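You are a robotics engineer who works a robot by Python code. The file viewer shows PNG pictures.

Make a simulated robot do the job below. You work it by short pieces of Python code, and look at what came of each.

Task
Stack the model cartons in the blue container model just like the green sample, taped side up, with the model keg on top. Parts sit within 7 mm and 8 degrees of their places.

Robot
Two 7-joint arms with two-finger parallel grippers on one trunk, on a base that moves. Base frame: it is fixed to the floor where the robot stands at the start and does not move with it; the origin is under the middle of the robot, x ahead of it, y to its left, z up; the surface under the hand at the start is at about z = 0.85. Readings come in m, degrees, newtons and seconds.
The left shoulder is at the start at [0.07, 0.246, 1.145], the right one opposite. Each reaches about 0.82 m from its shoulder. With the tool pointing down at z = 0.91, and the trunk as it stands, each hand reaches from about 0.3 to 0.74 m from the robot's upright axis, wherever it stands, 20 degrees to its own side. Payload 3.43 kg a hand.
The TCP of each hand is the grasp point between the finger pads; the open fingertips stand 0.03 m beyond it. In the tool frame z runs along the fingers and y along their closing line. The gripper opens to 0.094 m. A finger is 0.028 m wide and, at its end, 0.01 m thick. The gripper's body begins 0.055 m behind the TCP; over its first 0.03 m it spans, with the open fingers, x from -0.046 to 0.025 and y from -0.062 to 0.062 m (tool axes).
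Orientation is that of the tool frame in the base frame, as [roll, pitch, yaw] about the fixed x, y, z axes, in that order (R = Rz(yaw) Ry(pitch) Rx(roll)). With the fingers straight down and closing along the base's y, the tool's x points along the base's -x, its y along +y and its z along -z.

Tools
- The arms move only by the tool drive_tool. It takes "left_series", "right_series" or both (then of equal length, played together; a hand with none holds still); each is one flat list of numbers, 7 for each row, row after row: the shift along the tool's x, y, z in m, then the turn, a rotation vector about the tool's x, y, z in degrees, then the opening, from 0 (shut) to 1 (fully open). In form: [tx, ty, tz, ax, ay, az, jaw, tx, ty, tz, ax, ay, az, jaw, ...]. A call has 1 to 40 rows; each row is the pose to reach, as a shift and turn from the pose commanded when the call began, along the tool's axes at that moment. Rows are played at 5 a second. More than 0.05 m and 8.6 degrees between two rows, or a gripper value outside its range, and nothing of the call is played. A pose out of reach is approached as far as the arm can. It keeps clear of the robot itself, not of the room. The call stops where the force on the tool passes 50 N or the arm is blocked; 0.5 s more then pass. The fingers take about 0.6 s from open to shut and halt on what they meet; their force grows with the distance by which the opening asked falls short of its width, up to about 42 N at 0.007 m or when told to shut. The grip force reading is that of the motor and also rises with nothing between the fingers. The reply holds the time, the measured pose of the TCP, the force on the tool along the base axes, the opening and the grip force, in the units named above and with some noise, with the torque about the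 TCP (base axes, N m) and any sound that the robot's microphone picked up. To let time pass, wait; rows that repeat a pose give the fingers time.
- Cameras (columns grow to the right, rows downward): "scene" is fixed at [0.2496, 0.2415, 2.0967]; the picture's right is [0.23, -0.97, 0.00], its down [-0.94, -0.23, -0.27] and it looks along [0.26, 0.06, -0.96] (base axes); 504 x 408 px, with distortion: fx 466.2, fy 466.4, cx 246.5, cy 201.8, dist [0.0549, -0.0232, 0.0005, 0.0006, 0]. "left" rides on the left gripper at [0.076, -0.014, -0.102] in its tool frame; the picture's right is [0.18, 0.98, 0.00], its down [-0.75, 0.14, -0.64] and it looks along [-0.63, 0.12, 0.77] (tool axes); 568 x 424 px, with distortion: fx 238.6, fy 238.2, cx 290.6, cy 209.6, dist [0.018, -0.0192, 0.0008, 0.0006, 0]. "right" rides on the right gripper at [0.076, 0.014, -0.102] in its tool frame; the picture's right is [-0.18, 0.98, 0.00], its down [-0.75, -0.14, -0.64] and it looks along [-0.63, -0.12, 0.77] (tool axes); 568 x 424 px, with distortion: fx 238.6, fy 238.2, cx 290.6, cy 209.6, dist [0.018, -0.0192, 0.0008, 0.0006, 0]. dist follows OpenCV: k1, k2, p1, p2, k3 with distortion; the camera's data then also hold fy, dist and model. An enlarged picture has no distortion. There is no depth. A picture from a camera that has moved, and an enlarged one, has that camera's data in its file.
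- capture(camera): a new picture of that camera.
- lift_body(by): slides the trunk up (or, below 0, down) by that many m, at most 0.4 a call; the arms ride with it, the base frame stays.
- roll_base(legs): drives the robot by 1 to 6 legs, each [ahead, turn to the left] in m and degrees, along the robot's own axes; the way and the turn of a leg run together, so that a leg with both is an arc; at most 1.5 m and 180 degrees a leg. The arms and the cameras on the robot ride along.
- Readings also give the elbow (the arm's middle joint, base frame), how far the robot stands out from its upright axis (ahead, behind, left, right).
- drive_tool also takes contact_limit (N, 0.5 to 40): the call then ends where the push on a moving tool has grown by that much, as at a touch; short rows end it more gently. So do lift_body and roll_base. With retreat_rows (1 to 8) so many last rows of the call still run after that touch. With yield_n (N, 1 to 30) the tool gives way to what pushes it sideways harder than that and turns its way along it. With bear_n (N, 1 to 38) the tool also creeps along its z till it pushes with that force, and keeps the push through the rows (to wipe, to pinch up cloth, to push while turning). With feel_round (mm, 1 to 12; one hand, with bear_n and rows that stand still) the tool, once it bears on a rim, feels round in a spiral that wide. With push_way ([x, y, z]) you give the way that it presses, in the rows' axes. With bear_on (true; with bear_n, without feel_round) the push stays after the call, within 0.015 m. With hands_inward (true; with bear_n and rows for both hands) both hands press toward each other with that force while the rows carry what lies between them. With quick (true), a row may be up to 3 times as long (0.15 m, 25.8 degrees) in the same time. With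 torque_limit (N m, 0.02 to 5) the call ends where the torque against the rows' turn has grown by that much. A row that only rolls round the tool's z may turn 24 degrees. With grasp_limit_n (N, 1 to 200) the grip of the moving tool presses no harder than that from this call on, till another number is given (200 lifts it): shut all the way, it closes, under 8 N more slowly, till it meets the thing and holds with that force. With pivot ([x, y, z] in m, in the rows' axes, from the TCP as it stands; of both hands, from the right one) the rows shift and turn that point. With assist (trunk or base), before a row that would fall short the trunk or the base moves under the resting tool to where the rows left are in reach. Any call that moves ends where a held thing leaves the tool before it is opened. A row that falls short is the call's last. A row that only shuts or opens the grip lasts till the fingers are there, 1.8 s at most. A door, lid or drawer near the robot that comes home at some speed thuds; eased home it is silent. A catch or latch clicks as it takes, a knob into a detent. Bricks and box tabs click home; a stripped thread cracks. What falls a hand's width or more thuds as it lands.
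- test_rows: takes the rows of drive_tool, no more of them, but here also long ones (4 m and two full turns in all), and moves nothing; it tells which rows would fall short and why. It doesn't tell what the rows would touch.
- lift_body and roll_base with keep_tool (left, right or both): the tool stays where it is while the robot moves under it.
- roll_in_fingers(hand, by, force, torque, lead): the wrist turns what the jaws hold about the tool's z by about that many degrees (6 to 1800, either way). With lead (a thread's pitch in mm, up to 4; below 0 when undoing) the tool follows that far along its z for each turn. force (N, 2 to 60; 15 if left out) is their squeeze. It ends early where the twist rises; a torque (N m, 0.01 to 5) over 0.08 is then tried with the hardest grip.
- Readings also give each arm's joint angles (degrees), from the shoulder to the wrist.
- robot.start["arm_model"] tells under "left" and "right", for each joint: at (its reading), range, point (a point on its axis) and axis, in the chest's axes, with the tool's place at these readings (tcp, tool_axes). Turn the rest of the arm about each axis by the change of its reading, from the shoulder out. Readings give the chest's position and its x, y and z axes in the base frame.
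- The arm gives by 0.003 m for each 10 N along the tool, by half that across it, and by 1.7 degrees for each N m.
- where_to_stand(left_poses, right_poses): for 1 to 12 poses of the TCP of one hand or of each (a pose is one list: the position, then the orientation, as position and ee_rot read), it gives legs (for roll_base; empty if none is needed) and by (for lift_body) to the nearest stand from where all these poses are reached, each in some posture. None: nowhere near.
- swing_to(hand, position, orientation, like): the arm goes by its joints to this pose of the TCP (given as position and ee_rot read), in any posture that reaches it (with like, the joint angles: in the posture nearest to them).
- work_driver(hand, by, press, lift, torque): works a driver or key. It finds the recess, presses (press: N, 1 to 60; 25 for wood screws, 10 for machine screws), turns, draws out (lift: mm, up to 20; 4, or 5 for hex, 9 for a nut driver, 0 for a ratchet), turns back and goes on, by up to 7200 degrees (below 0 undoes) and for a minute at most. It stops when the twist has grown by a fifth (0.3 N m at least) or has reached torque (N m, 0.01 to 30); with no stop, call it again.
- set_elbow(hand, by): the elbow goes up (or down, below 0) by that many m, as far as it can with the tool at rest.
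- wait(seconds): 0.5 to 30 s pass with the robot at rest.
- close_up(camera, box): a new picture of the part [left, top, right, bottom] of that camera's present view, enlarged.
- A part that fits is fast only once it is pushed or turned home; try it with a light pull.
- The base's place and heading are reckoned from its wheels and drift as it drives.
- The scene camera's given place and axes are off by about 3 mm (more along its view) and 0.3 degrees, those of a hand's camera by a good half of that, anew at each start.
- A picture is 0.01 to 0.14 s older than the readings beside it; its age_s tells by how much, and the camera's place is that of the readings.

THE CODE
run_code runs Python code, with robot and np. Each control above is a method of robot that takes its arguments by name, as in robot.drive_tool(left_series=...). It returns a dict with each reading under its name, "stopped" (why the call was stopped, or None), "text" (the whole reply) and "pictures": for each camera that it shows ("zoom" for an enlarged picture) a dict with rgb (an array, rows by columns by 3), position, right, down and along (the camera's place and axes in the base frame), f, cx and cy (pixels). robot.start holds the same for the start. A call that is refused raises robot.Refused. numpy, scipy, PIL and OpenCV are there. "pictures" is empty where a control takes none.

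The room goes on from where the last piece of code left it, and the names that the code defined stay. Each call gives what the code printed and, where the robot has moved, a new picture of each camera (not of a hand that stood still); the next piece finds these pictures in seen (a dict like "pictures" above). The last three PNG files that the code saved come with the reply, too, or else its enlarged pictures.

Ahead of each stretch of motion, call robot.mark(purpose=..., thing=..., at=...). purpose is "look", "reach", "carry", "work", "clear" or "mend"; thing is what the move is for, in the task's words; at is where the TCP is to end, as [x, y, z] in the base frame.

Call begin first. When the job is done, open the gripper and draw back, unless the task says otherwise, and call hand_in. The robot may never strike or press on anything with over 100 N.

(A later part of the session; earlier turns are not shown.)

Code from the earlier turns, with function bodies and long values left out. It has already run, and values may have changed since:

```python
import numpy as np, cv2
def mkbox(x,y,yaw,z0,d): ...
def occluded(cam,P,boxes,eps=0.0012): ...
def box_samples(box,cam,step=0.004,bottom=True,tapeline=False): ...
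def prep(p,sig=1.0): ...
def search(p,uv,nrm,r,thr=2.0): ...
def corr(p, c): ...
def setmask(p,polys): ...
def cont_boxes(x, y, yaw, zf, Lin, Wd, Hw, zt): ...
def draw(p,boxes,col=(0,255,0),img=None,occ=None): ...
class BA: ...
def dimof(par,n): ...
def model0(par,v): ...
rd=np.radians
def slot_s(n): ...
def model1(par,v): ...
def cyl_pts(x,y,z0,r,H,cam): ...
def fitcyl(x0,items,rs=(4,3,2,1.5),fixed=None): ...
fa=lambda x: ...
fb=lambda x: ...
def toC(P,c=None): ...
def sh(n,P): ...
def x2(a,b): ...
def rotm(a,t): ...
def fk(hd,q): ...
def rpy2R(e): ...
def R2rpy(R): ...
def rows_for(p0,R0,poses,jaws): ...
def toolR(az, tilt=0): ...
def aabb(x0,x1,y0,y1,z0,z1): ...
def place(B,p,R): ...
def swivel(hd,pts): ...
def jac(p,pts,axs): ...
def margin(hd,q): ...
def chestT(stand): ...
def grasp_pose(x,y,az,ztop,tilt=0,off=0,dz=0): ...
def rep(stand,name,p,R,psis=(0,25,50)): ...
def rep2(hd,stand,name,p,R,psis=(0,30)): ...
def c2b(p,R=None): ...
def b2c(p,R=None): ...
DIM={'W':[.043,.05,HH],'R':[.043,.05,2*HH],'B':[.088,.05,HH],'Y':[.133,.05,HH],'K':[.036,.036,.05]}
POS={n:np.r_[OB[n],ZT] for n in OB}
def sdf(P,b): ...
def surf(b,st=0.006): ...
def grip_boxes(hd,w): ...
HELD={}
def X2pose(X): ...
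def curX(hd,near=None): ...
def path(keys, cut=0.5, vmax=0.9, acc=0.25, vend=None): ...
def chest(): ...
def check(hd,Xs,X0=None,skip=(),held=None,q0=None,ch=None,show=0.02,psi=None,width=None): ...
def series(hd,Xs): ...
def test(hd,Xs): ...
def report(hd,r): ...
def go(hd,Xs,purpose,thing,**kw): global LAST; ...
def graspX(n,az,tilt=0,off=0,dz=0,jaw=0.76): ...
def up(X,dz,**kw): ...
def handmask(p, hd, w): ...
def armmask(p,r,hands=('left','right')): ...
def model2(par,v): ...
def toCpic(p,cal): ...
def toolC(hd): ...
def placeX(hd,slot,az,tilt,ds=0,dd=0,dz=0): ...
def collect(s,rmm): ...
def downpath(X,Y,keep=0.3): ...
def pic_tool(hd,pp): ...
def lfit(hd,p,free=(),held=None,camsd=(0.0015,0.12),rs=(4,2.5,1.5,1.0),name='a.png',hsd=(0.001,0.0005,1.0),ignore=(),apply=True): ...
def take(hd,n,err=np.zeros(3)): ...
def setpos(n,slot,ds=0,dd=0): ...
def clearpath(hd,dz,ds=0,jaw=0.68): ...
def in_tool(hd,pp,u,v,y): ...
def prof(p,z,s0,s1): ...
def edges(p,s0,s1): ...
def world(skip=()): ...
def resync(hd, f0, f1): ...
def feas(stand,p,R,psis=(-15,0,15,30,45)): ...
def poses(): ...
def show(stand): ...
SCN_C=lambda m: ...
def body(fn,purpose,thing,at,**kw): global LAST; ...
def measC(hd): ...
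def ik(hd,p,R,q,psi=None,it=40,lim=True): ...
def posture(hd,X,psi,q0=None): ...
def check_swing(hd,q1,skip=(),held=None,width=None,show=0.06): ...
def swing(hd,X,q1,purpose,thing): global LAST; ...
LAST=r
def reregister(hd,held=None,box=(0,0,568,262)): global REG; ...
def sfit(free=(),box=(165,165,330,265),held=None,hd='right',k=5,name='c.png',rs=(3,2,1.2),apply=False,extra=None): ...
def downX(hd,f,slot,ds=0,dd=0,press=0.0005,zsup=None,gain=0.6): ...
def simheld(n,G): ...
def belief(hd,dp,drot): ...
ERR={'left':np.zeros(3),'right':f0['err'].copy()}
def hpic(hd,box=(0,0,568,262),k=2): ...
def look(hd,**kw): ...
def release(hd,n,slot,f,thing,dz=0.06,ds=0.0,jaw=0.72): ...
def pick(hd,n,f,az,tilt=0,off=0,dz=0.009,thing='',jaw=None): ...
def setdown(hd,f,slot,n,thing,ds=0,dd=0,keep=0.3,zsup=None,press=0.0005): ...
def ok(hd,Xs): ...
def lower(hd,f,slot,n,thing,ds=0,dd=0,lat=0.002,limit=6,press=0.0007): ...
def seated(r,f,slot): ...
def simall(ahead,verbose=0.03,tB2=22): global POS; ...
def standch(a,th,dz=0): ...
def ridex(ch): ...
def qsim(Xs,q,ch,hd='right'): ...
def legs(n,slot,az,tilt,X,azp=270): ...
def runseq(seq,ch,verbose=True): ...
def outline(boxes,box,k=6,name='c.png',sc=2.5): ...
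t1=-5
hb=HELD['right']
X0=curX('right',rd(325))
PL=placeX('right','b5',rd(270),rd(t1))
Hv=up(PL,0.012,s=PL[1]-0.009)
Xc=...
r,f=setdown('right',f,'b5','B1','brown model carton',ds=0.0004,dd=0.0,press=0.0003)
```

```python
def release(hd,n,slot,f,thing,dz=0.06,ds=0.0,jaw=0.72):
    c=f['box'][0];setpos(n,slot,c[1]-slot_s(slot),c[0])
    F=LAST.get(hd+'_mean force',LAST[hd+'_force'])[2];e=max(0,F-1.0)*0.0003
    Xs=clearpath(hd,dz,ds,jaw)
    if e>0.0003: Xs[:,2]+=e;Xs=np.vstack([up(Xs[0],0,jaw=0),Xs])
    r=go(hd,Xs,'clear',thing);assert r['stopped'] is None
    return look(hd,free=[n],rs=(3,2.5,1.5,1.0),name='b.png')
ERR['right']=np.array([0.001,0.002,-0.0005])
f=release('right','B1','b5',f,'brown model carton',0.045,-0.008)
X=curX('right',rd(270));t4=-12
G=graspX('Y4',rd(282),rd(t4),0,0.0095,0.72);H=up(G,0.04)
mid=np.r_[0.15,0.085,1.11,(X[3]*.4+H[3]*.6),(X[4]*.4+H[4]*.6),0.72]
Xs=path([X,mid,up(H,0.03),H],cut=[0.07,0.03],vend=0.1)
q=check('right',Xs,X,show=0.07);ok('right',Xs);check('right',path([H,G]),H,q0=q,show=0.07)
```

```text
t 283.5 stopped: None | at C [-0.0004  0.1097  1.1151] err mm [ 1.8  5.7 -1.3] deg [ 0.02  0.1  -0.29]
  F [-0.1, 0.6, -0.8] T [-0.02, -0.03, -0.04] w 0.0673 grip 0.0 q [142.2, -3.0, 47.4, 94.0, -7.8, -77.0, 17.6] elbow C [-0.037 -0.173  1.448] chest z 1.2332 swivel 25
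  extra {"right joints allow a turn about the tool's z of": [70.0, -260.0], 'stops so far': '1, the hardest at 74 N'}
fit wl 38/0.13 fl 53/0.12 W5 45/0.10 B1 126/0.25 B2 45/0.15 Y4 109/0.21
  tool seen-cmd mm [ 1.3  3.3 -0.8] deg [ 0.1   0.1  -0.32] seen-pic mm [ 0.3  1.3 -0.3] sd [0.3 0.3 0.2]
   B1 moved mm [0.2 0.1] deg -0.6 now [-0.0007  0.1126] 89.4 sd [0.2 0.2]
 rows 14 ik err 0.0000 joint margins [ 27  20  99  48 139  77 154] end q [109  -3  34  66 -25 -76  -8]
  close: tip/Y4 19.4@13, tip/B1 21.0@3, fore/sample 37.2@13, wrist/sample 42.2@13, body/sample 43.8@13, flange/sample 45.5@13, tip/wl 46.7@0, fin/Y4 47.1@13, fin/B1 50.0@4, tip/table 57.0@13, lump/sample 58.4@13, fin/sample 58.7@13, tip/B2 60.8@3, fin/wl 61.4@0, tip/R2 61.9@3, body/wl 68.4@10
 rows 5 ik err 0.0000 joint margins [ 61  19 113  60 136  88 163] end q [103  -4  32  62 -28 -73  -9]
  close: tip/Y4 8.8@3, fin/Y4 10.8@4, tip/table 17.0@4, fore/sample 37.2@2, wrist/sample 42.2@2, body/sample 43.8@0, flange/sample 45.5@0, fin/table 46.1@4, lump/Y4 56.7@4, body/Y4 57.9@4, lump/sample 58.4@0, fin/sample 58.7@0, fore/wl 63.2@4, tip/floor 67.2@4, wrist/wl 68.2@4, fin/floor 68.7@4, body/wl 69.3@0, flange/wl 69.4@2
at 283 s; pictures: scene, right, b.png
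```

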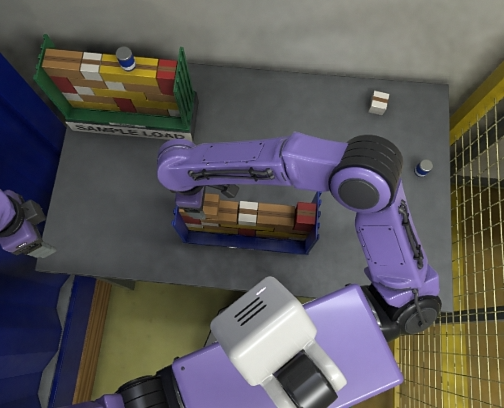

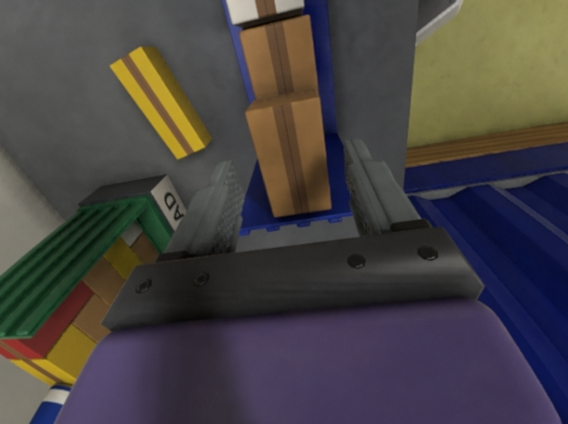

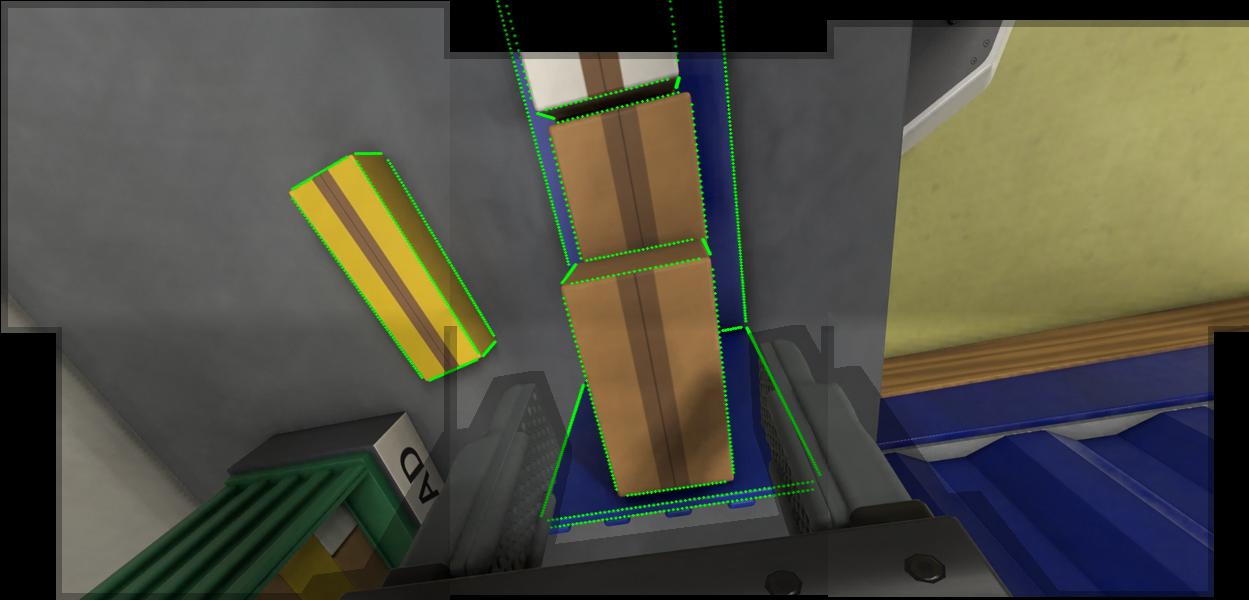

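```python
for t4,o4 in((-12,0.008),(-8,0.0),(-8,0.006),(-5,0.0)):
    G=graspX('Y4',rd(282),rd(t4),o4,0.0095,0.72);H=up(G,0.04)
    mid=np.r_[0.15,0.08,1.115,(X[3]*.4+H[3]*.6),(X[4]*.4+H[4]*.6),0.72]
    Xs=path([X,mid,up(H,0.03),H,G],cut=[0.07,0.03,0.001],vend=0.1)
    print(t4,o4);q=check('right',Xs,X,show=0.07,skip=['Y4'])
    hb=simheld('Y4',G);PL=placeX('sim','y5',rd(270),rd(t4));Hv=up(PL,0.012,s=PL[1]+0.012)
    Xc=path([G,up(G,0.13,s=G[1]-0.03),np.r_[0.12,-0.02,1.135,rd(272),rd(t4),0],up(Hv,0.045,s=Hv[1]+0.005),Hv,PL,up(PL,0.045)],cut=[0.08,0.07,0.035,0.001,0.001],vend=0.1)
    check('right',Xc,G,q0=q,held=hb,width=.05,skip=['Y4'],show=0.05)
```

```text
-12 0.008
 rows 15 ik err 0.0000 joint margins [ 27  20  99  48 136  77 154] end q [104  -3  32  64 -28 -72  -9]
  close: tip/table 17.0@14, tip/B1 23.3@3, fore/sample 41.3@12, fin/table 46.1@14, wrist/sample 46.3@12, tip/wl 46.7@0, flange/sample 48.7@10, body/sample 50.2@10, fin/B1 52.8@4, lump/sample 61.1@10, fin/wl 61.4@0, tip/B2 63.2@3, tip/R2 64.3@2, fin/sample 66.0@10, fore/wl 67.7@14, tip/floor 68.7@14
 rows 18 ik err 0.0000 joint margins [ 12  20 107  20 136  80 157] end q [158  14  39 123 -13 -75  15]
  close: held/table 0.0@0, held/R1 2.2@13, held/W5 5.0@13, held/B3 5.0@13, held/B2 5.7@13, tip/table 17.0@0, tip/B3 22.1@13, tip/W5 28.9@13, held/B1 30.9@11, fore/sample 41.3@0, tip/R1 44.1@13, held/B5 44.8@13, held/Y2 44.8@13, fin/table 46.1@0, wrist/sample 46.3@0, held/wr 47.0@13, flange/sample 48.7@0
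-8 0.0
 rows 15 ik err 0.0000 joint margins [ 27  21  99  48 135  79 154] end q [105  -1  33  66 -29 -68 -11]
  close: tip/table 17.6@14, tip/B1 23.6@3, fore/sample 44.9@12, tip/wl 46.7@0, fin/table 47.1@14, wrist/sample 49.9@12, flange/sample 50.1@10, body/sample 50.5@10, fin/B1 53.1@4, lump/sample 60.9@10, fin/wl 61.4@0, tip/B2 63.4@3, fin/sample 63.6@10, tip/R2 64.3@2, tip/floor 67.0@14, fin/floor 69.4@14
 rows 18 ik err 0.0000 joint margins [ 12  22 107  18 135  84 158] end q [158  16  39 124 -15 -71  14]
  close: held/table 0.0@0, held/R1 2.2@13, held/W5 5.0@13, held/B3 5.0@13, held/B2 5.6@13, tip/table 17.6@0, tip/B3 22.6@13, tip/W5 24.7@13, held/B1 31.4@11, held/B5 44.8@13, held/Y2 44.8@13, fore/sample 44.9@0, held/wr 47.0@13, fin/table 47.1@0, wrist/sample 49.9@0
-8 0.006
 rows 15 ik err 0.0000 joint margins [ 27  21  99  48 134  80 154] end q [105   0  33  67 -30 -67 -11]
  close: tip/table 17.6@14, tip/B1 23.6@3, tip/wl 46.7@0, fin/table 47.1@14, fore/sample 48.6@12, fin/B1 53.1@4, flange/sample 53.4@10, wrist/sample 53.6@12, body/sample 55.5@10, fin/wl 61.4@0, tip/B2 63.4@3, lump/sample 63.4@10, tip/R2 64.3@2, tip/floor 68.2@14, fin/sample 69.2@10
 rows 18 ik err 0.0000 joint margins [ 11  23 108  17 134  84 158] end q [159  17  38 125 -15 -71  14]
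  close: held/table 0.0@0, held/R1 2.2@13, held/W5 5.0@13, held/B3 5.0@13, held/B2 5.7@13, tip/table 17.6@0, tip/B3 22.7@13, tip/W5 27.8@13, held/B1 31.0@11, held/B5 44.8@13, held/Y2 44.8@13, tip/R1 46.9@13, held/wr 47.0@13, fin/table 47.1@0, fore/sample 48.6@0
-5 0.0
 rows 15 ik err 0.0000 joint margins [ 27  21  99  48 133  82 154] end q [105   1  34  68 -31 -64 -12]
  close: tip/table 18.2@14, tip/B1 23.7@3, tip/wl 46.7@0, fin/table 47.9@14, fore/sample 51.6@12, fin/B1 53.4@4, flange/sample 54.8@10, body/sample 55.9@10, wrist/sample 56.6@12, fin/wl 61.4@0, lump/sample 63.3@10, tip/B2 63.5@3, tip/R2 64.4@2, tip/floor 66.9@14, fin/sample 67.5@10, fin/floor 69.9@14
 rows 18 ik err 0.0000 joint margins [ 11  24 108  17 133  87 159] end q [159  19  38 126 -17 -68  13]
  close: held/table 0.0@0, held/R1 2.2@13, held/W5 5.0@13, held/B3 5.0@13, held/B2 5.6@13, tip/table 18.2@0, tip/B3 23.2@13, tip/W5 24.9@13, held/B1 31.3@11, held/B5 44.8@13, held/Y2 44.8@13, held/wr 47.0@13, fin/table 47.9@0
at 283 s; pictures: none, as the robot has not moved
```

```python
t4=-5;X=curX('right',rd(270))
G=graspX('Y4',rd(282),rd(t4),0,0.0095,0.72);H=up(G,0.04)
mid=np.r_[0.165,0.08,1.12,(X[3]*.4+H[3]*.6),(X[4]*.4+H[4]*.6),0.72]
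Xs=path([X,mid,up(H,0.03),H],cut=[0.07,0.03],vend=0.1)
q=check('right',Xs,X,show=0.06);ok('right',Xs)
r=go('right',Xs,'reach','yellow model carton');ERR['right']=np.array([0.001,0.001,0.0])
f=look('right',free=['Y4'],rs=(5,3,2,1.2))
```

```text
rows 15 ik err 0.0000 joint margins [ 27  21  99  48 135  79 154] end q [111   3  35  71 -29 -67 -11]
  close: tip/Y4 20.4@14, tip/B1 25.0@1, tip/wl 46.7@0, fin/Y4 49.0@14, fore/sample 51.6@14, fin/B1 54.7@1, flange/sample 54.8@14, body/sample 55.9@14, wrist/sample 56.6@14, tip/table 58.2@14
t 286.7 stopped: None | at C [0.1746 0.0812 0.9382] err mm [ 1.8  3.5 -0.8] deg [-0.27 -0.16 -0.22]
  F [0.2, 0.1, 0.0] T [0.01, -0.03, 0.01] w 0.0673 grip 0.0 q [110.2, 1.5, 34.7, 69.9, -27.5, -67.6, -11.7] elbow C [ 0.05  -0.157  1.311] chest z 1.2329 swivel 34
  extra {"right joints allow a turn about the tool's z of": [170.0, -180.0], 'stops so far': '1, the hardest at 74 N'}
fit W3 12/0.30 W4 13/0.07 R2 3/0.47 R3 19/0.11 B4 53/0.20 Y3 30/0.20 Y4 120/0.06
  tool seen-cmd mm [ 1.2  0.5 -1.5] deg [-0.28 -0.11 -0.36] seen-pic mm [ 0.2 -0.5 -1.5] sd [0.5 0.5 0.3]
   Y4 moved mm [-0.2 -0.7] deg 0.3 now [0.1729 0.0756] -78.2 sd [0.3 0.4]
at 287 s; pictures: scene, right, a.png
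```

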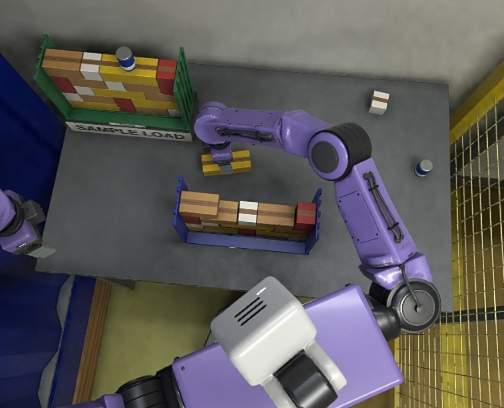

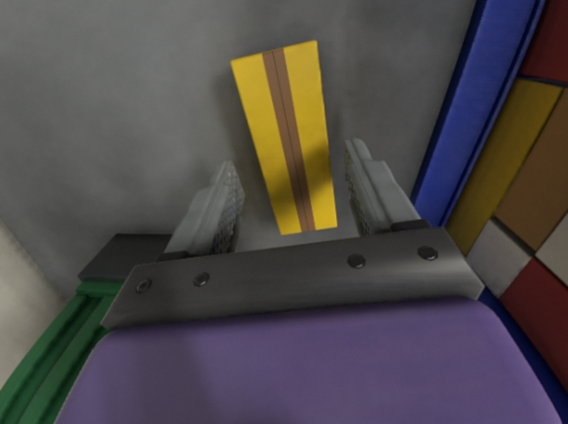

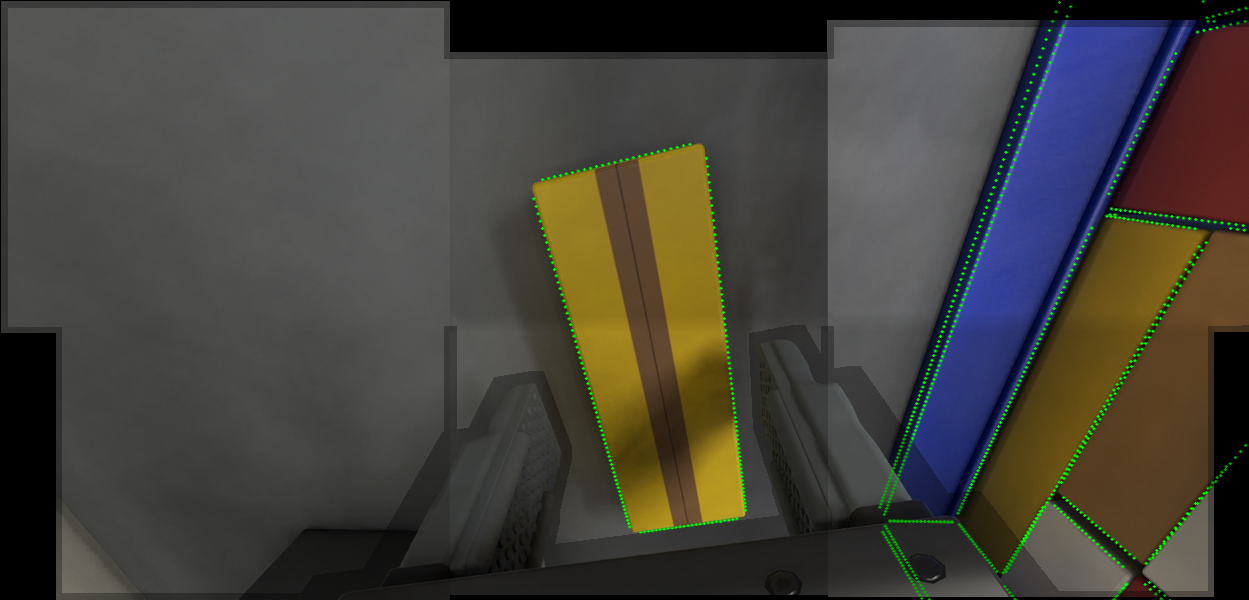

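```python
f=pick('right','Y4',f,rd(282),rd(t4),0.0,0.0095,'yellow model carton')
hb=HELD['right'];X0=curX('right',rd(282));PL=placeX('right','y5',rd(270),rd(t4));Hv=up(PL,0.013,s=PL[1]+0.012)
Xc=path([X0,up(X0,0.13,s=X0[1]-0.03),np.r_[0.125,-0.015,1.135,rd(272),rd(t4),0],up(Hv,0.04,s=Hv[1]+0.005),Hv],cut=[0.08,0.07,0.035],vend=0.1)
check('right',Xc,X0,held=hb,width=.05,show=0.05);ok('right',Xc)
print(hb,PL)
```

```text
t 290.4 stopped: None | at C [0.1744 0.0788 0.9005] err mm [ 3.   2.3 -0. ] deg [-0.27 -0.16 -0.03]
  F [0.1, 0.1, 0.2] T [-0.04, -0.01, -0.05] w 0.0496 grip 20.4 q [105.1, 0.7, 34.2, 67.2, -30.7, -64.7, -12.5] elbow C [ 0.056 -0.151  1.284] chest z 1.2325 swivel 34
  extra {'left_mean force': [-0.12, -0.24, 0.06], 'right_mean force': [0.18, -0.03, 0.32], "right joints allow a turn about the tool's z of": [180.0, -180.0], 'stops so far': '1, the hardest at 74 N'}
fit R3 3/0.27 B4 13/1.04 Y3 22/0.11 held 31/0.04
  tool seen-cmd mm [ 1.3  0.5 -1.3] deg [-0.39 -0.15 -0.19] seen-pic mm [0.1 0.1 0.2] sd [1.1 0.6 0.8]
   held delta mm [ 0.   0.2 -0.9] deg [-0.03  0.08  0.01] | centre [0.1733 0.0755] underside 0.8490 yaw -78.36 up [-0.11  0.32]
 rows 17 ik err 0.0000 joint margins [ 14  24 108  19 133  86 158] end q [154  15  38 125 -21 -62  14]
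  close: held/table 0.5@0, held/B3 12.9@16, held/W5 13.0@16, held/B2 13.1@16, held/R1 14.2@16, tip/table 19.7@0, held/B1 30.6@12, tip/W5 32.1@16, tip/B3 32.3@16, fin/table 49.5@0
(array([-0.0012, -0.0002,  0.0303]), array([[ 0.9961, -0.0001,  0.0886],
       [-0.0001, -1.    , -0.0005],
       [ 0.0886,  0.0005, -0.9961]]), array([0.0665, 0.025 , 0.0199])) [-0.0002 -0.0436  1.071   4.7124 -0.0873  0.    ]
at 290 s; pictures: scene, right, b.png
```

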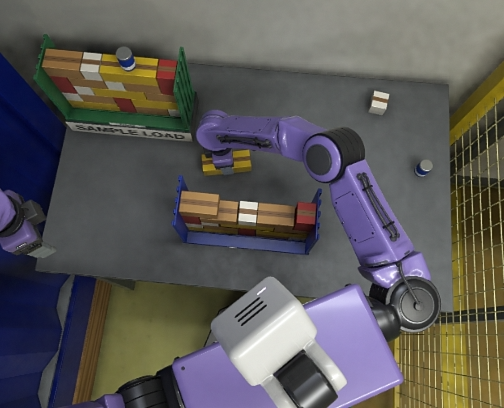

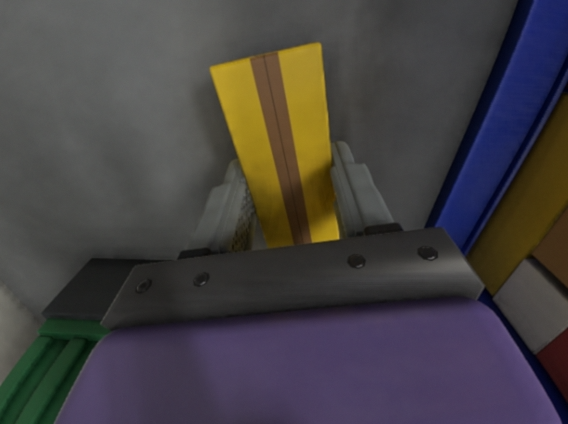

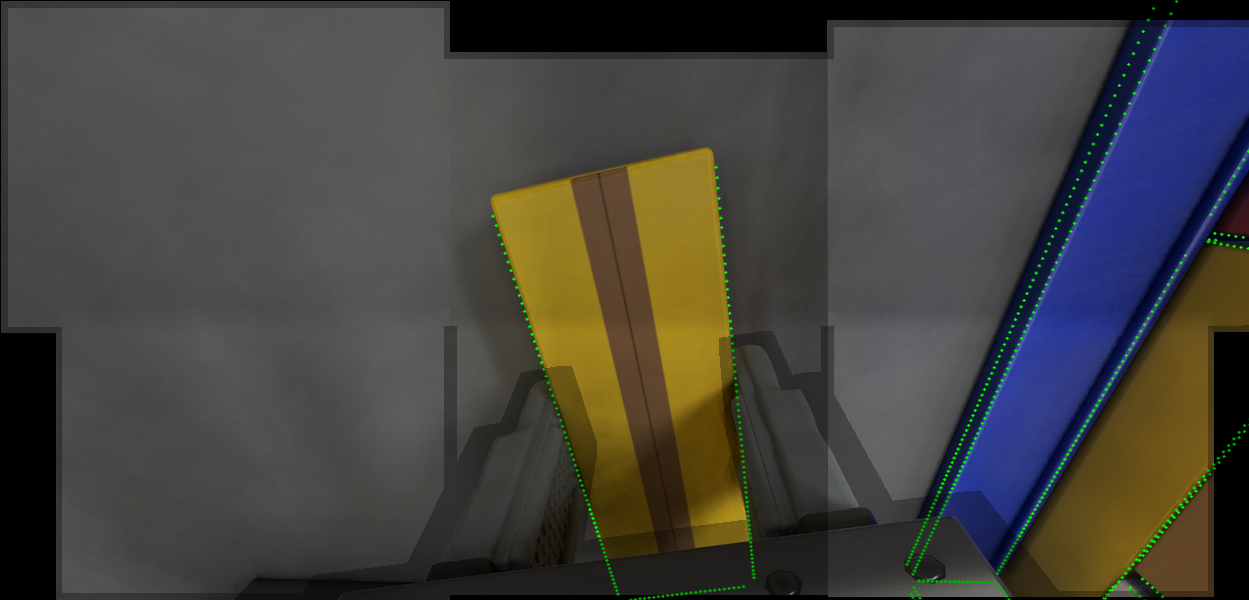

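```python
r=go('right',Xc,'carry','yellow model carton');ERR['right']=np.array([0.0015,0.0015,-0.0005])
f=look('right',held='Y4',rs=(4,3,2,1.5,1));sp=sfit(['B1'],held=f['box'],name='b.png')
outline([f['box'],mkbox(*POS['R1'],DIM['R']),mkbox(*POS['B1'],DIM['B'])],(205,180,325,240),sc=1.7)
```

```text
t 294.0 stopped: None | at C [ 0.0011 -0.027   1.0833] err mm [ 1.3  4.6 -0.7] deg [-0.2  -0.1  -0.11]
  F [-1.2, -0.4, -1.1] T [-0.01, 0.03, 0.01] w 0.0493 grip 20.6 q [153.2, 13.9, 38.3, 123.9, -20.4, -62.4, 13.4] elbow C [-0.033 -0.273  1.481] chest z 1.233 swivel 27
  extra {"right joints allow a turn about the tool's z of": [190.0, -260.0], 'stops so far': '1, the hardest at 74 N'}
fit fl 29/0.32 R1 35/0.07 B3 15/0.22 held 31/0.02
  tool seen-cmd mm [-0.3  3.7 -0.6] deg [-0.08  0.02 -0.07] seen-pic mm [-1.8  2.2 -0.1] sd [0.5 0.8 0.9]
   held delta mm [ 0.  0. -0.] deg [-0.03  0.11 -0.04] | centre [-0.0003 -0.0294] underside 1.0332 yaw -90.11 up [ 0.07 -0.12]
scene fit wl 94/0.25 wr 63/0.29 W1 4/0.42 W3 19/0.16 W4 17/0.09 W5 18/0.07 R1 60/0.26 R2 22/0.05 R3 14/0.76 B1 101/0.18 B2 46/0.11 B3 38/0.23 B4 41/0.17 B5 22/0.32 B6 10/0.11 Y1 66/0.23 Y2 35/0.05 Y3 15/0.45 held 51/0.09
   B1 moved mm [ 0.1 -0. ] deg 0.2 now [-0.0006  0.1126] sd [0.1 0.2]
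   held off by mm [ 0.2 -0. ] deg -0.07 sd [0.2 0.2]
at 294 s; pictures: scene, right, a.png, b.png, c.png
```

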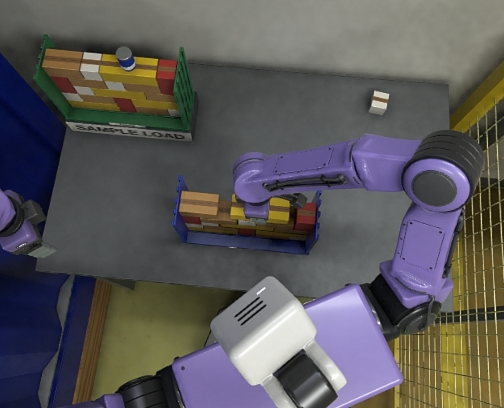

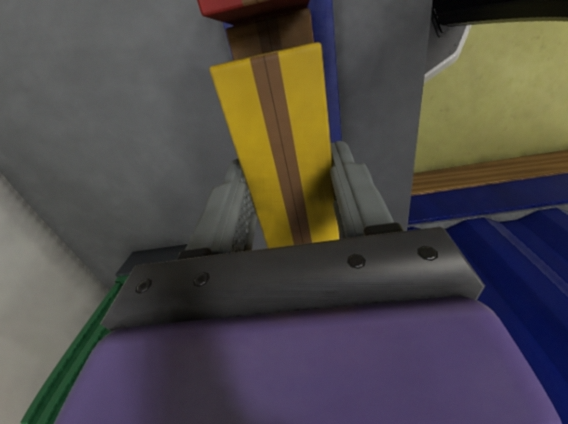

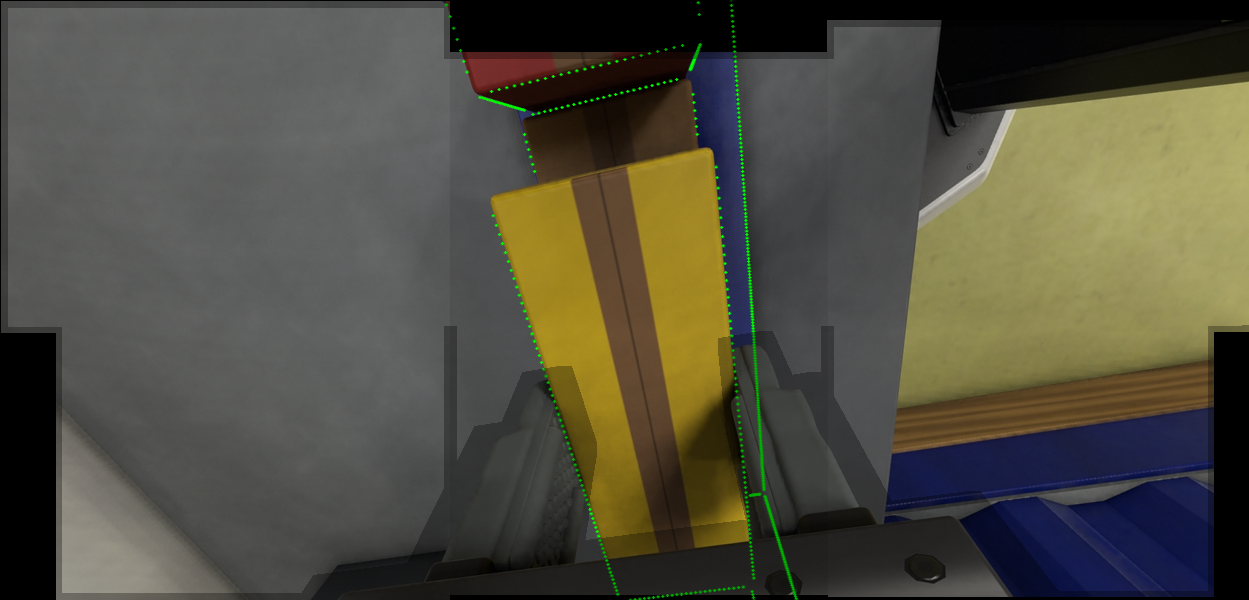

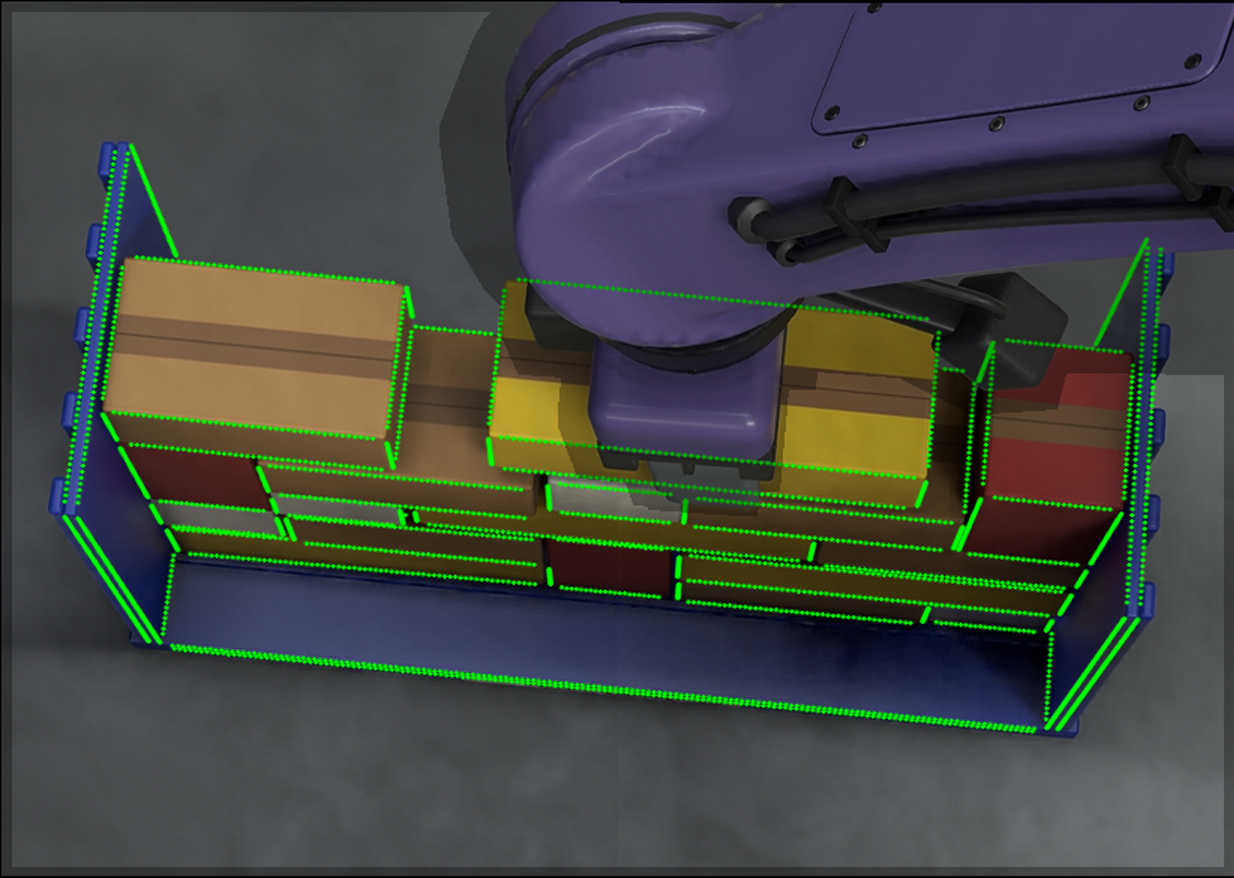

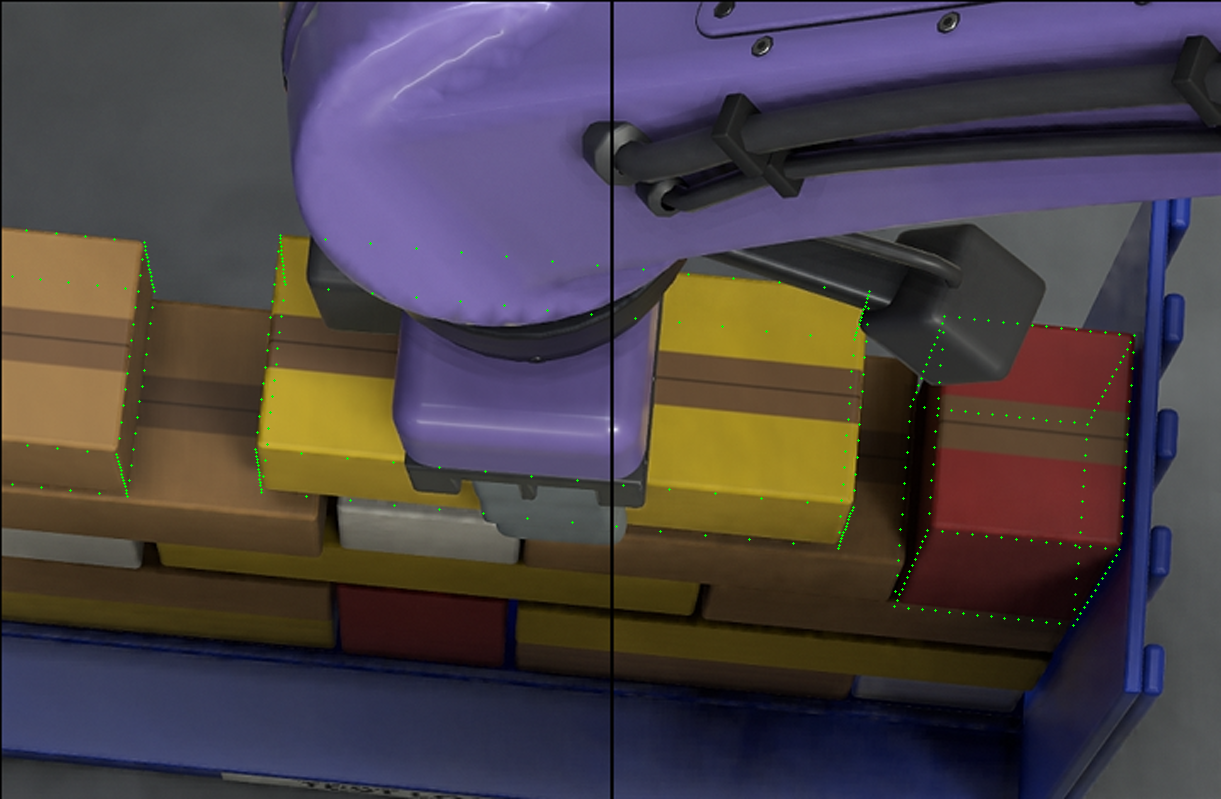

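```python
r,f=setdown('right',f,'y5','Y4','yellow model carton',ds=-0.0011,dd=0.0,press=0.0002,zsup=1.0211)
sp=sfit(['R1'],held=f['box'])
seated(r,f,'y5')
print('seated')
```

```text
shift mm [  0.3 -16.7 -12.3] turn [ 0.06 -0.07]
t 296.1 stopped: None | at C [ 0.0002 -0.0426  1.0713] err mm [ 0.2  5.6 -0.4] deg [-0.13 -0.1  -0.17]
  F [0.5, -0.3, 0.8] T [-0.02, -0.01, -0.01] w 0.0493 grip 20.3 q [153.5, 15.6, 36.4, 127.2, -23.8, -60.0, 13.5] elbow C [-0.033 -0.281  1.477] chest z 1.2341 swivel 27
  extra {'left_mean force': [0.06, -0.28, 0.02], 'right_mean force': [0.08, -0.24, 0.89], "right joints allow a turn about the tool's z of": [200.0, -260.0], 'stops so far': '1, the hardest at 74 N'}
fit wr 18/0.09 fl 28/0.14 R1 29/0.24 held 31/0.02
  tool seen-cmd mm [-0.7  2.8 -0.4] deg [-0.09 -0.07 -0.02] seen-pic mm [-0.4 -0.8  0.1] sd [0.4 0.6 0.8]
   held delta mm [ 0.  0. -0.] deg [-0.02  0.06 -0.  ] | centre [-0.0003 -0.047 ] underside 1.0210 yaw -90.00 up [ 0.01 -0.1 ]
scene fit wl 94/0.24 wr 62/0.33 W1 4/0.29 W3 19/0.12 W4 17/0.13 W5 20/0.04 R1 51/0.14 R2 22/0.04 R3 14/0.75 B1 101/0.20 B2 49/0.12 B3 30/0.19 B4 41/0.14 B5 23/0.29 B6 10/0.07 Y1 66/0.26 Y2 35/0.04 Y3 15/0.45 held 51/0.11
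   R1 moved mm [ 0.4 -0.1] deg 0.5 now [-0.0007 -0.1355] sd [0.2 0.3]
   held off by mm [0.5 0.6] deg -0.15 sd [0.2 0.2]
seated
at 296 s; pictures: scene, right, a.png, c.png
```

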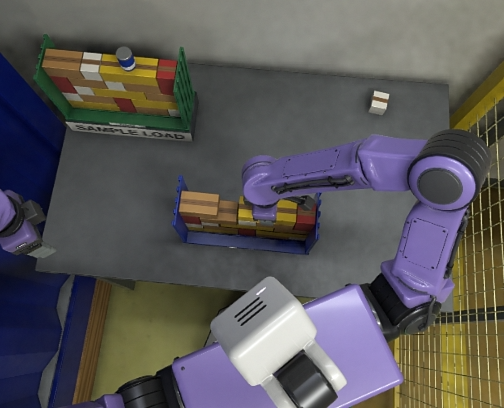

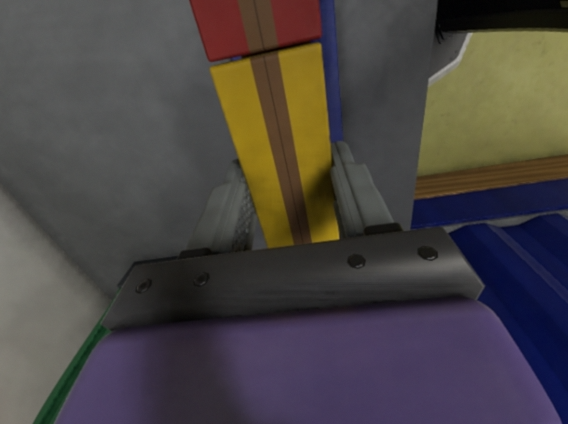

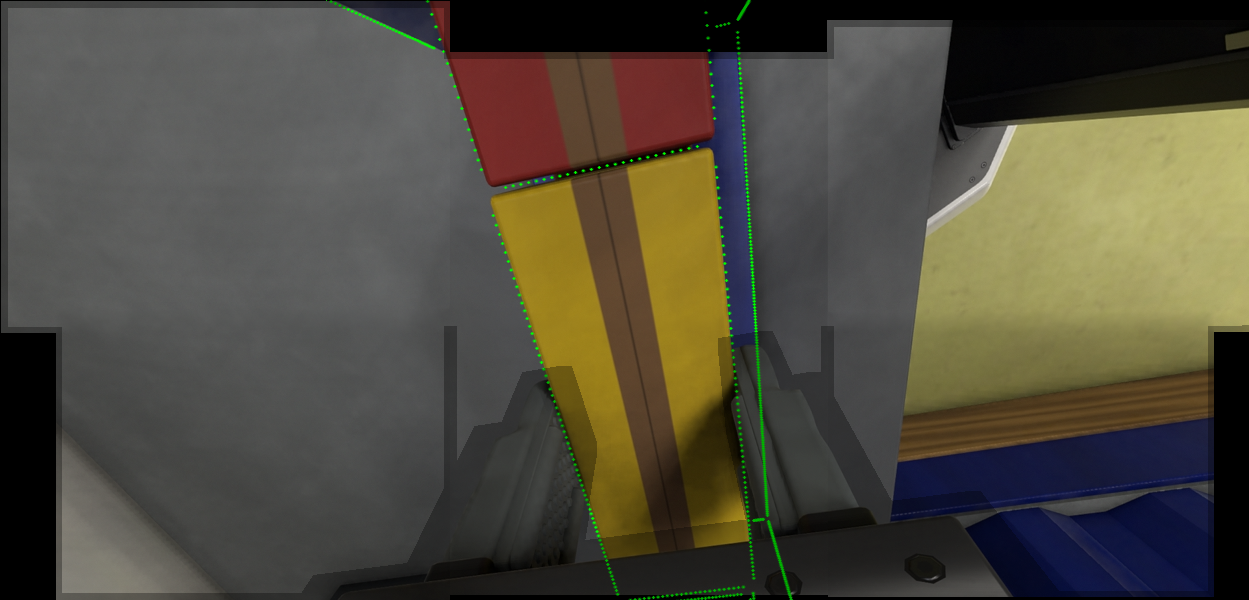

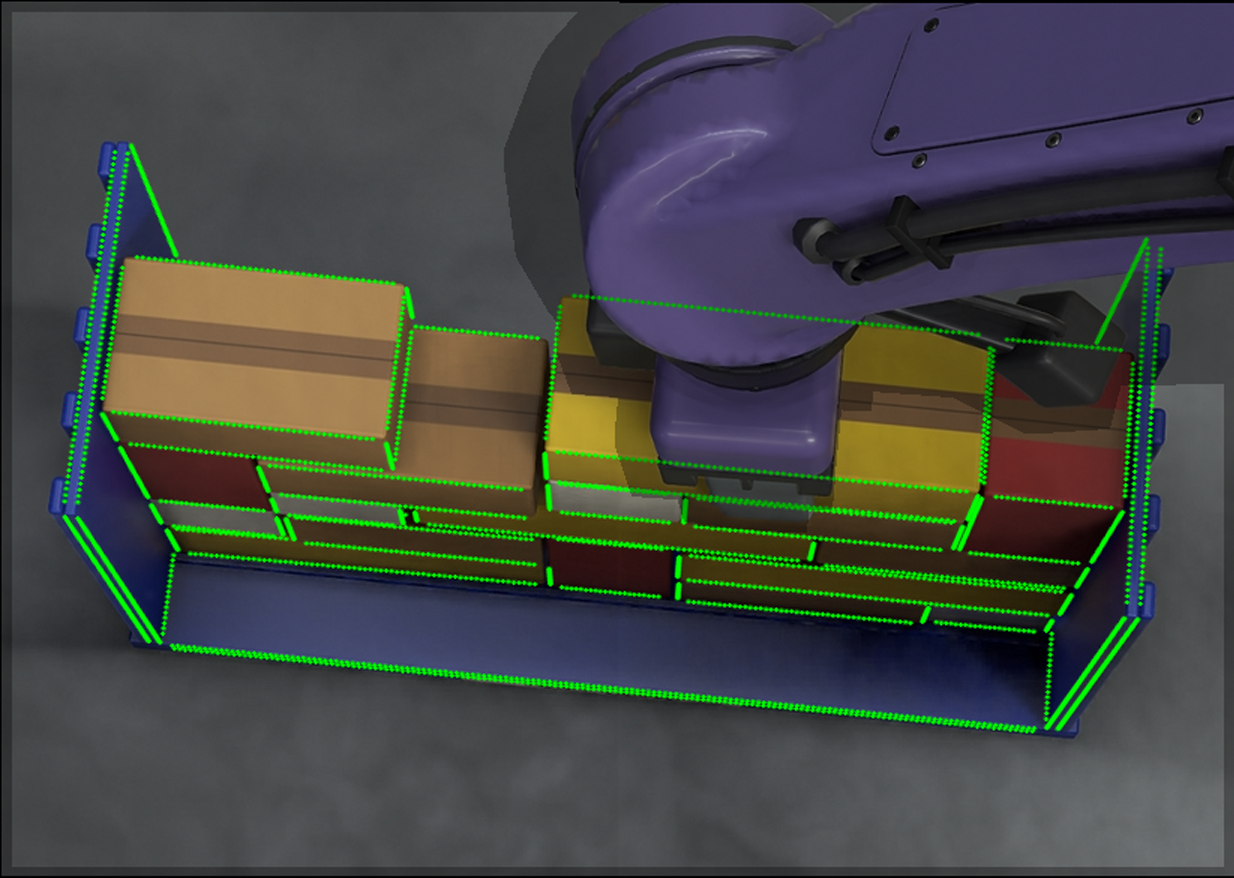

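```python
f=release('right','Y4','y5',f,'yellow model carton',0.045,0.005)
X=curX('right',rd(270))
for t5 in(-8,-3):
    G=graspX('W2',rd(261),rd(t5),0,0.0095,0.72);H=up(G,0.04)
    mid=np.r_[0.15,-0.09,1.115,(X[3]*.7+H[3]*.3),(X[4]*.7+H[4]*.3),0.72]
    Xs=path([X,mid,up(H,0.03,d=H[0]-0.015,s=H[1]+0.015),H],cut=[0.08,0.04],vend=0.1)
    q=check('right',Xs,X,show=0.07);ok('right',Xs);q=check('right',path([H,G]),H,q0=q,show=0.07)
    hb=simheld('W2',G);PL=placeX('sim','w5',rd(270),rd(t5));Hv=up(PL,0.05)
    Xc=path([G,up(G,0.09,d=G[0]-0.03,s=G[1]+0.03),np.r_[0.14,0.0,1.15,rd(268),rd(t5),0],up(Hv,0.025),Hv,PL],cut=[0.06,0.1,0.025,0.001],vend=0.1)
    check('right',Xc,G,q0=q,held=hb,width=.05,skip=['W2'],show=0.04)
```

```text
t 298.0 stopped: None | at C [ 0.0004 -0.0384  1.1167] err mm [0.4 4.8 0. ] deg [-0.13 -0.2  -0.06]
  F [0.4, -0.5, 0.4] T [0.0, 0.02, -0.03] w 0.0673 grip 0.0 q [158.3, 17.7, 38.6, 124.9, -16.3, -68.5, 13.1] elbow C [-0.047 -0.301  1.483] chest z 1.234 swivel 28
  extra {"right joints allow a turn about the tool's z of": [180.0, -270.0], 'stops so far': '1, the hardest at 74 N'}
fit wl 17/0.15 wr 13/0.07 fl 49/0.20 R1 11/0.05 B2 4/0.28 Y4 120/0.04
  tool seen-cmd mm [-0.2  2.4 -1.1] deg [-0.06 -0.04 -0.02] seen-pic mm [ 0.4 -0.4 -0.7] sd [0.4 0.5 0.3]
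   Y4 moved mm [0.  0.1] deg -0.0 now [-0.0003 -0.0468] 90.0 sd [0.2 0.3]
 rows 20 ik err 0.0000 joint margins [ 11  42 109  18 131  85 127] end q [102  41  26  42 -23 -79 -45]
  close: tip/W2 19.9@19, tip/Y4 24.1@3, tip/R1 41.3@4, fore/back 41.9@19, fin/back 41.9@19, body/back 42.1@19, wrist/back 46.9@19, fin/W2 48.2@19, tip/back 49.5@19, fin/Y4 53.5@4, flange/back 54.3@19, tip/table 57.6@19, tip/wr 60.3@5, tip/B3 63.9@3, fin/R1 64.7@4, tip/W5 65.7@1, lump/back 66.9@19
 rows 5 ik err 0.0000 joint margins [ 68  62 119  34 141  85 124] end q [ 94  39  28  36 -22 -76 -48]
  close: tip/W2 8.8@2, fin/W2 11.5@4, tip/table 17.6@4, fore/back 41.9@3, fin/back 41.9@0, body/back 42.1@0, wrist/back 46.9@3, fin/table 47.1@4, tip/back 49.5@0, flange/back 54.3@0, body/W2 61.8@4, lump/W2 64.9@4, lump/back 66.9@0
 rows 24 ik err 0.0000 joint margins [ 19  23 103  34 133  80 124] end q [145   0  42 108 -13 -67  14]
  close: held/table 0.0@0, held/B2 0.0@23, held/B1 1.9@19, held/W5 3.5@23, held/Y4 3.8@19, tip/B1 8.4@23, fin/B1 9.4@23, tip/Y4 9.5@21, fin/Y4 16.9@23, tip/B2 17.6@23, tip/table 17.6@0, tip/W5 23.4@23, held/Y2 39.8@23, held/W4 40.0@23
 rows 20 ik err 0.0000 joint margins [ 11  42 109  18 130  87 124] end q [103  44  27  44 -22 -77 -48]
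  close: tip/W2 20.8@19, tip/Y4 24.2@3, tip/R1 41.4@4, fin/back 43.0@19, body/back 43.8@19, fore/back 44.7@19, fin/W2 49.5@19, wrist/back 49.7@19, tip/back 49.7@19, fin/Y4 53.7@4, flange/back 56.5@19, tip/table 58.6@19, tip/wr 60.8@5, tip/B3 64.0@3, fin/R1 64.5@4, tip/W5 65.7@1, lump/back 68.4@19
 rows 5 ik err 0.0000 joint margins [ 67  65 117  36 142  87 121] end q [ 94  42  30  38 -20 -74 -51]
  close: tip/W2 8.8@2, fin/W2 12.4@4, tip/table 18.6@4, fin/back 43.0@0, body/back 43.8@0, fore/back 44.7@3, fin/table 48.5@4, wrist/back 49.7@3, tip/back 49.7@0, flange/back 56.5@0, body/W2 63.5@4, lump/W2 66.5@4, lump/back 68.4@0
 rows 24 ik err 0.0000 joint margins [ 18  26 102  32 133  85 121] end q [146   3  42 112 -17 -60  13]
  close: held/table 0.0@0, held/B2 0.0@23, held/B1 1.9@19, held/W5 3.5@23, held/Y4 3.8@19, tip/B1 9.1@23, tip/Y4 10.6@20, fin/B1 11.3@23, fin/Y4 14.9@23, tip/table 18.6@0, tip/B2 18.6@23, tip/W5 22.5@23, held/Y2 39.8@23, held/W4 40.0@23
at 298 s; pictures: scene, right, b.png
```

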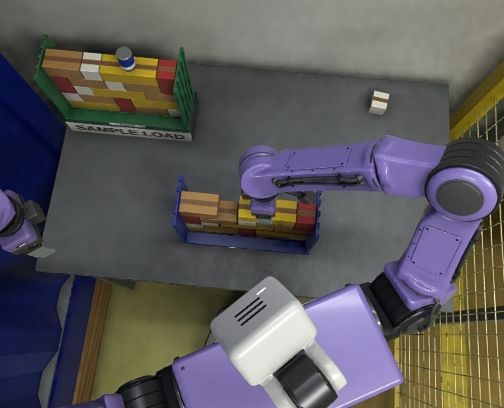

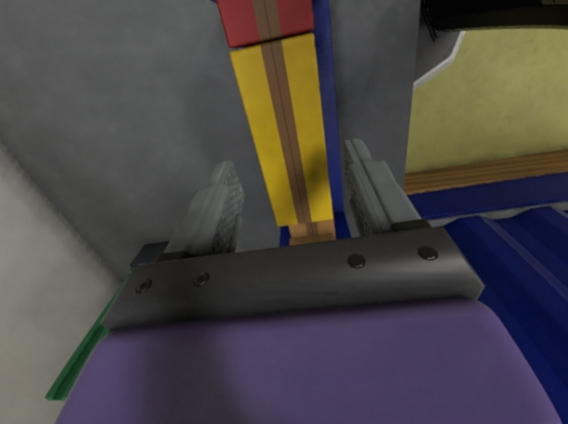

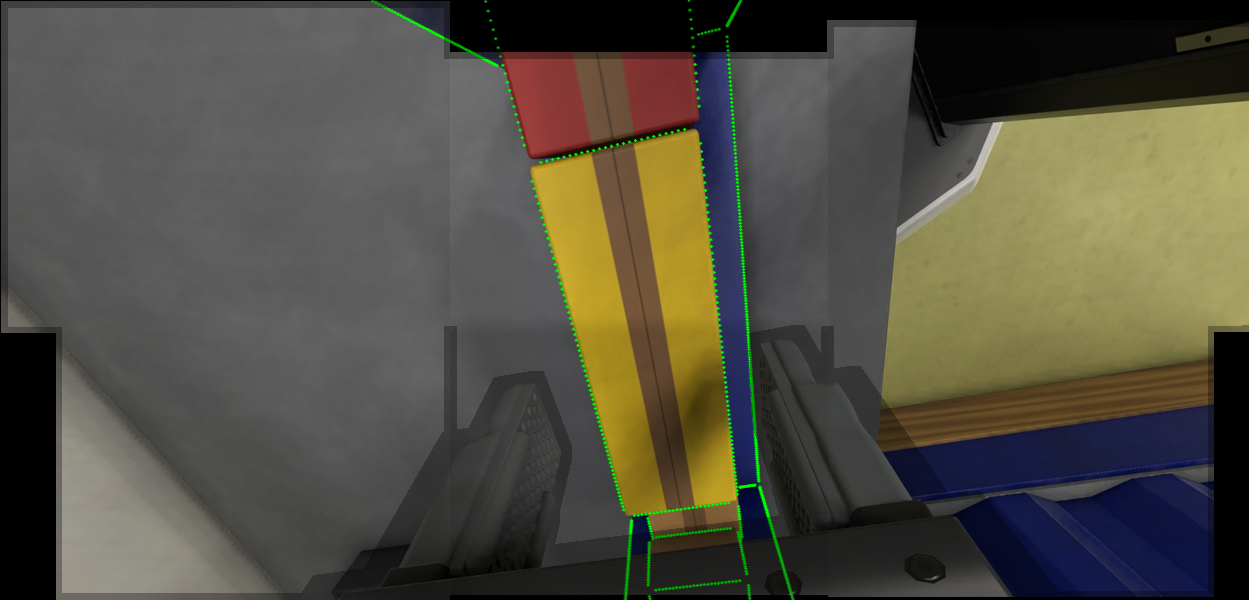

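```python
r=go('right',Xs,'reach','white model carton');ERR['right']=np.array([-0.0005,-0.0005,0.0])
f=look('right',free=['W2'],rs=(5,3,2,1.2))
sp=sfit(['B1','Y4','R1','B2','B3','W5'])
```

```text
t 302.2 stopped: None | at C [ 0.3995 -0.3375  0.9412] err mm [0.7 3.  2.2] deg [-0.23 -0.17  0.01]
  F [-0.6, -0.5, -0.3] T [-0.02, 0.03, 0.04] w 0.0673 grip 0.0 q [103.6, 43.8, 25.7, 44.6, -21.3, -76.1, -47.8] elbow C [ 0.095 -0.363  1.26 ] chest z 1.2337 swivel 35
  extra {"right joints allow a turn about the tool's z of": [240.0, -130.0], 'stops so far': '1, the hardest at 74 N'}
fit W2 102/0.10
  tool seen-cmd mm [-0.5 -0.5  1.3] deg [-0.27 -0.17 -0.23] seen-pic mm [ 0.  -0.   1.3] sd [2.  1.6 1.3]
   W2 moved mm [-0.1 -1.1] deg 0.0 now [ 0.3986 -0.3424] 81.0 sd [2. 2.]
scene fit wl 94/0.27 wr 94/0.18 W1 4/0.37 W3 19/0.09 W4 17/0.09 W5 14/0.01 R1 66/0.13 R2 22/0.05 R3 14/0.76 B1 101/0.16 B2 49/0.10 B3 29/0.17 B4 41/0.22 B5 27/0.37 B6 10/0.08 Y1 66/0.31 Y2 36/0.05 Y3 15/0.45 Y4 111/0.13
   B1 moved mm [ 0.1 -0.1] deg 0.2 now [-0.0006  0.1125] sd [0.2 0.2]
   Y4 moved mm [0.3 0.4] deg -0.2 now [-0.0001 -0.0464] sd [0.1 0.2]
   R1 moved mm [ 0.4 -0.2] deg 0.2 now [-0.0007 -0.1356] sd [0.2 0.2]
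   B2 moved mm [-0.  -0.1] deg 0.1 now [-0.0031  0.068 ] sd [0.2 0.4]
   B3 moved mm [0.3 0. ] deg 0.5 now [-0.0003 -0.068 ] sd [0.2 0.4]
   W5 moved mm [ 0.  -0.1] deg -0.1 now [-0.0001 -0.0016] sd [0.3 0.6]
at 302 s; pictures: scene, right, a.png, c.png
```

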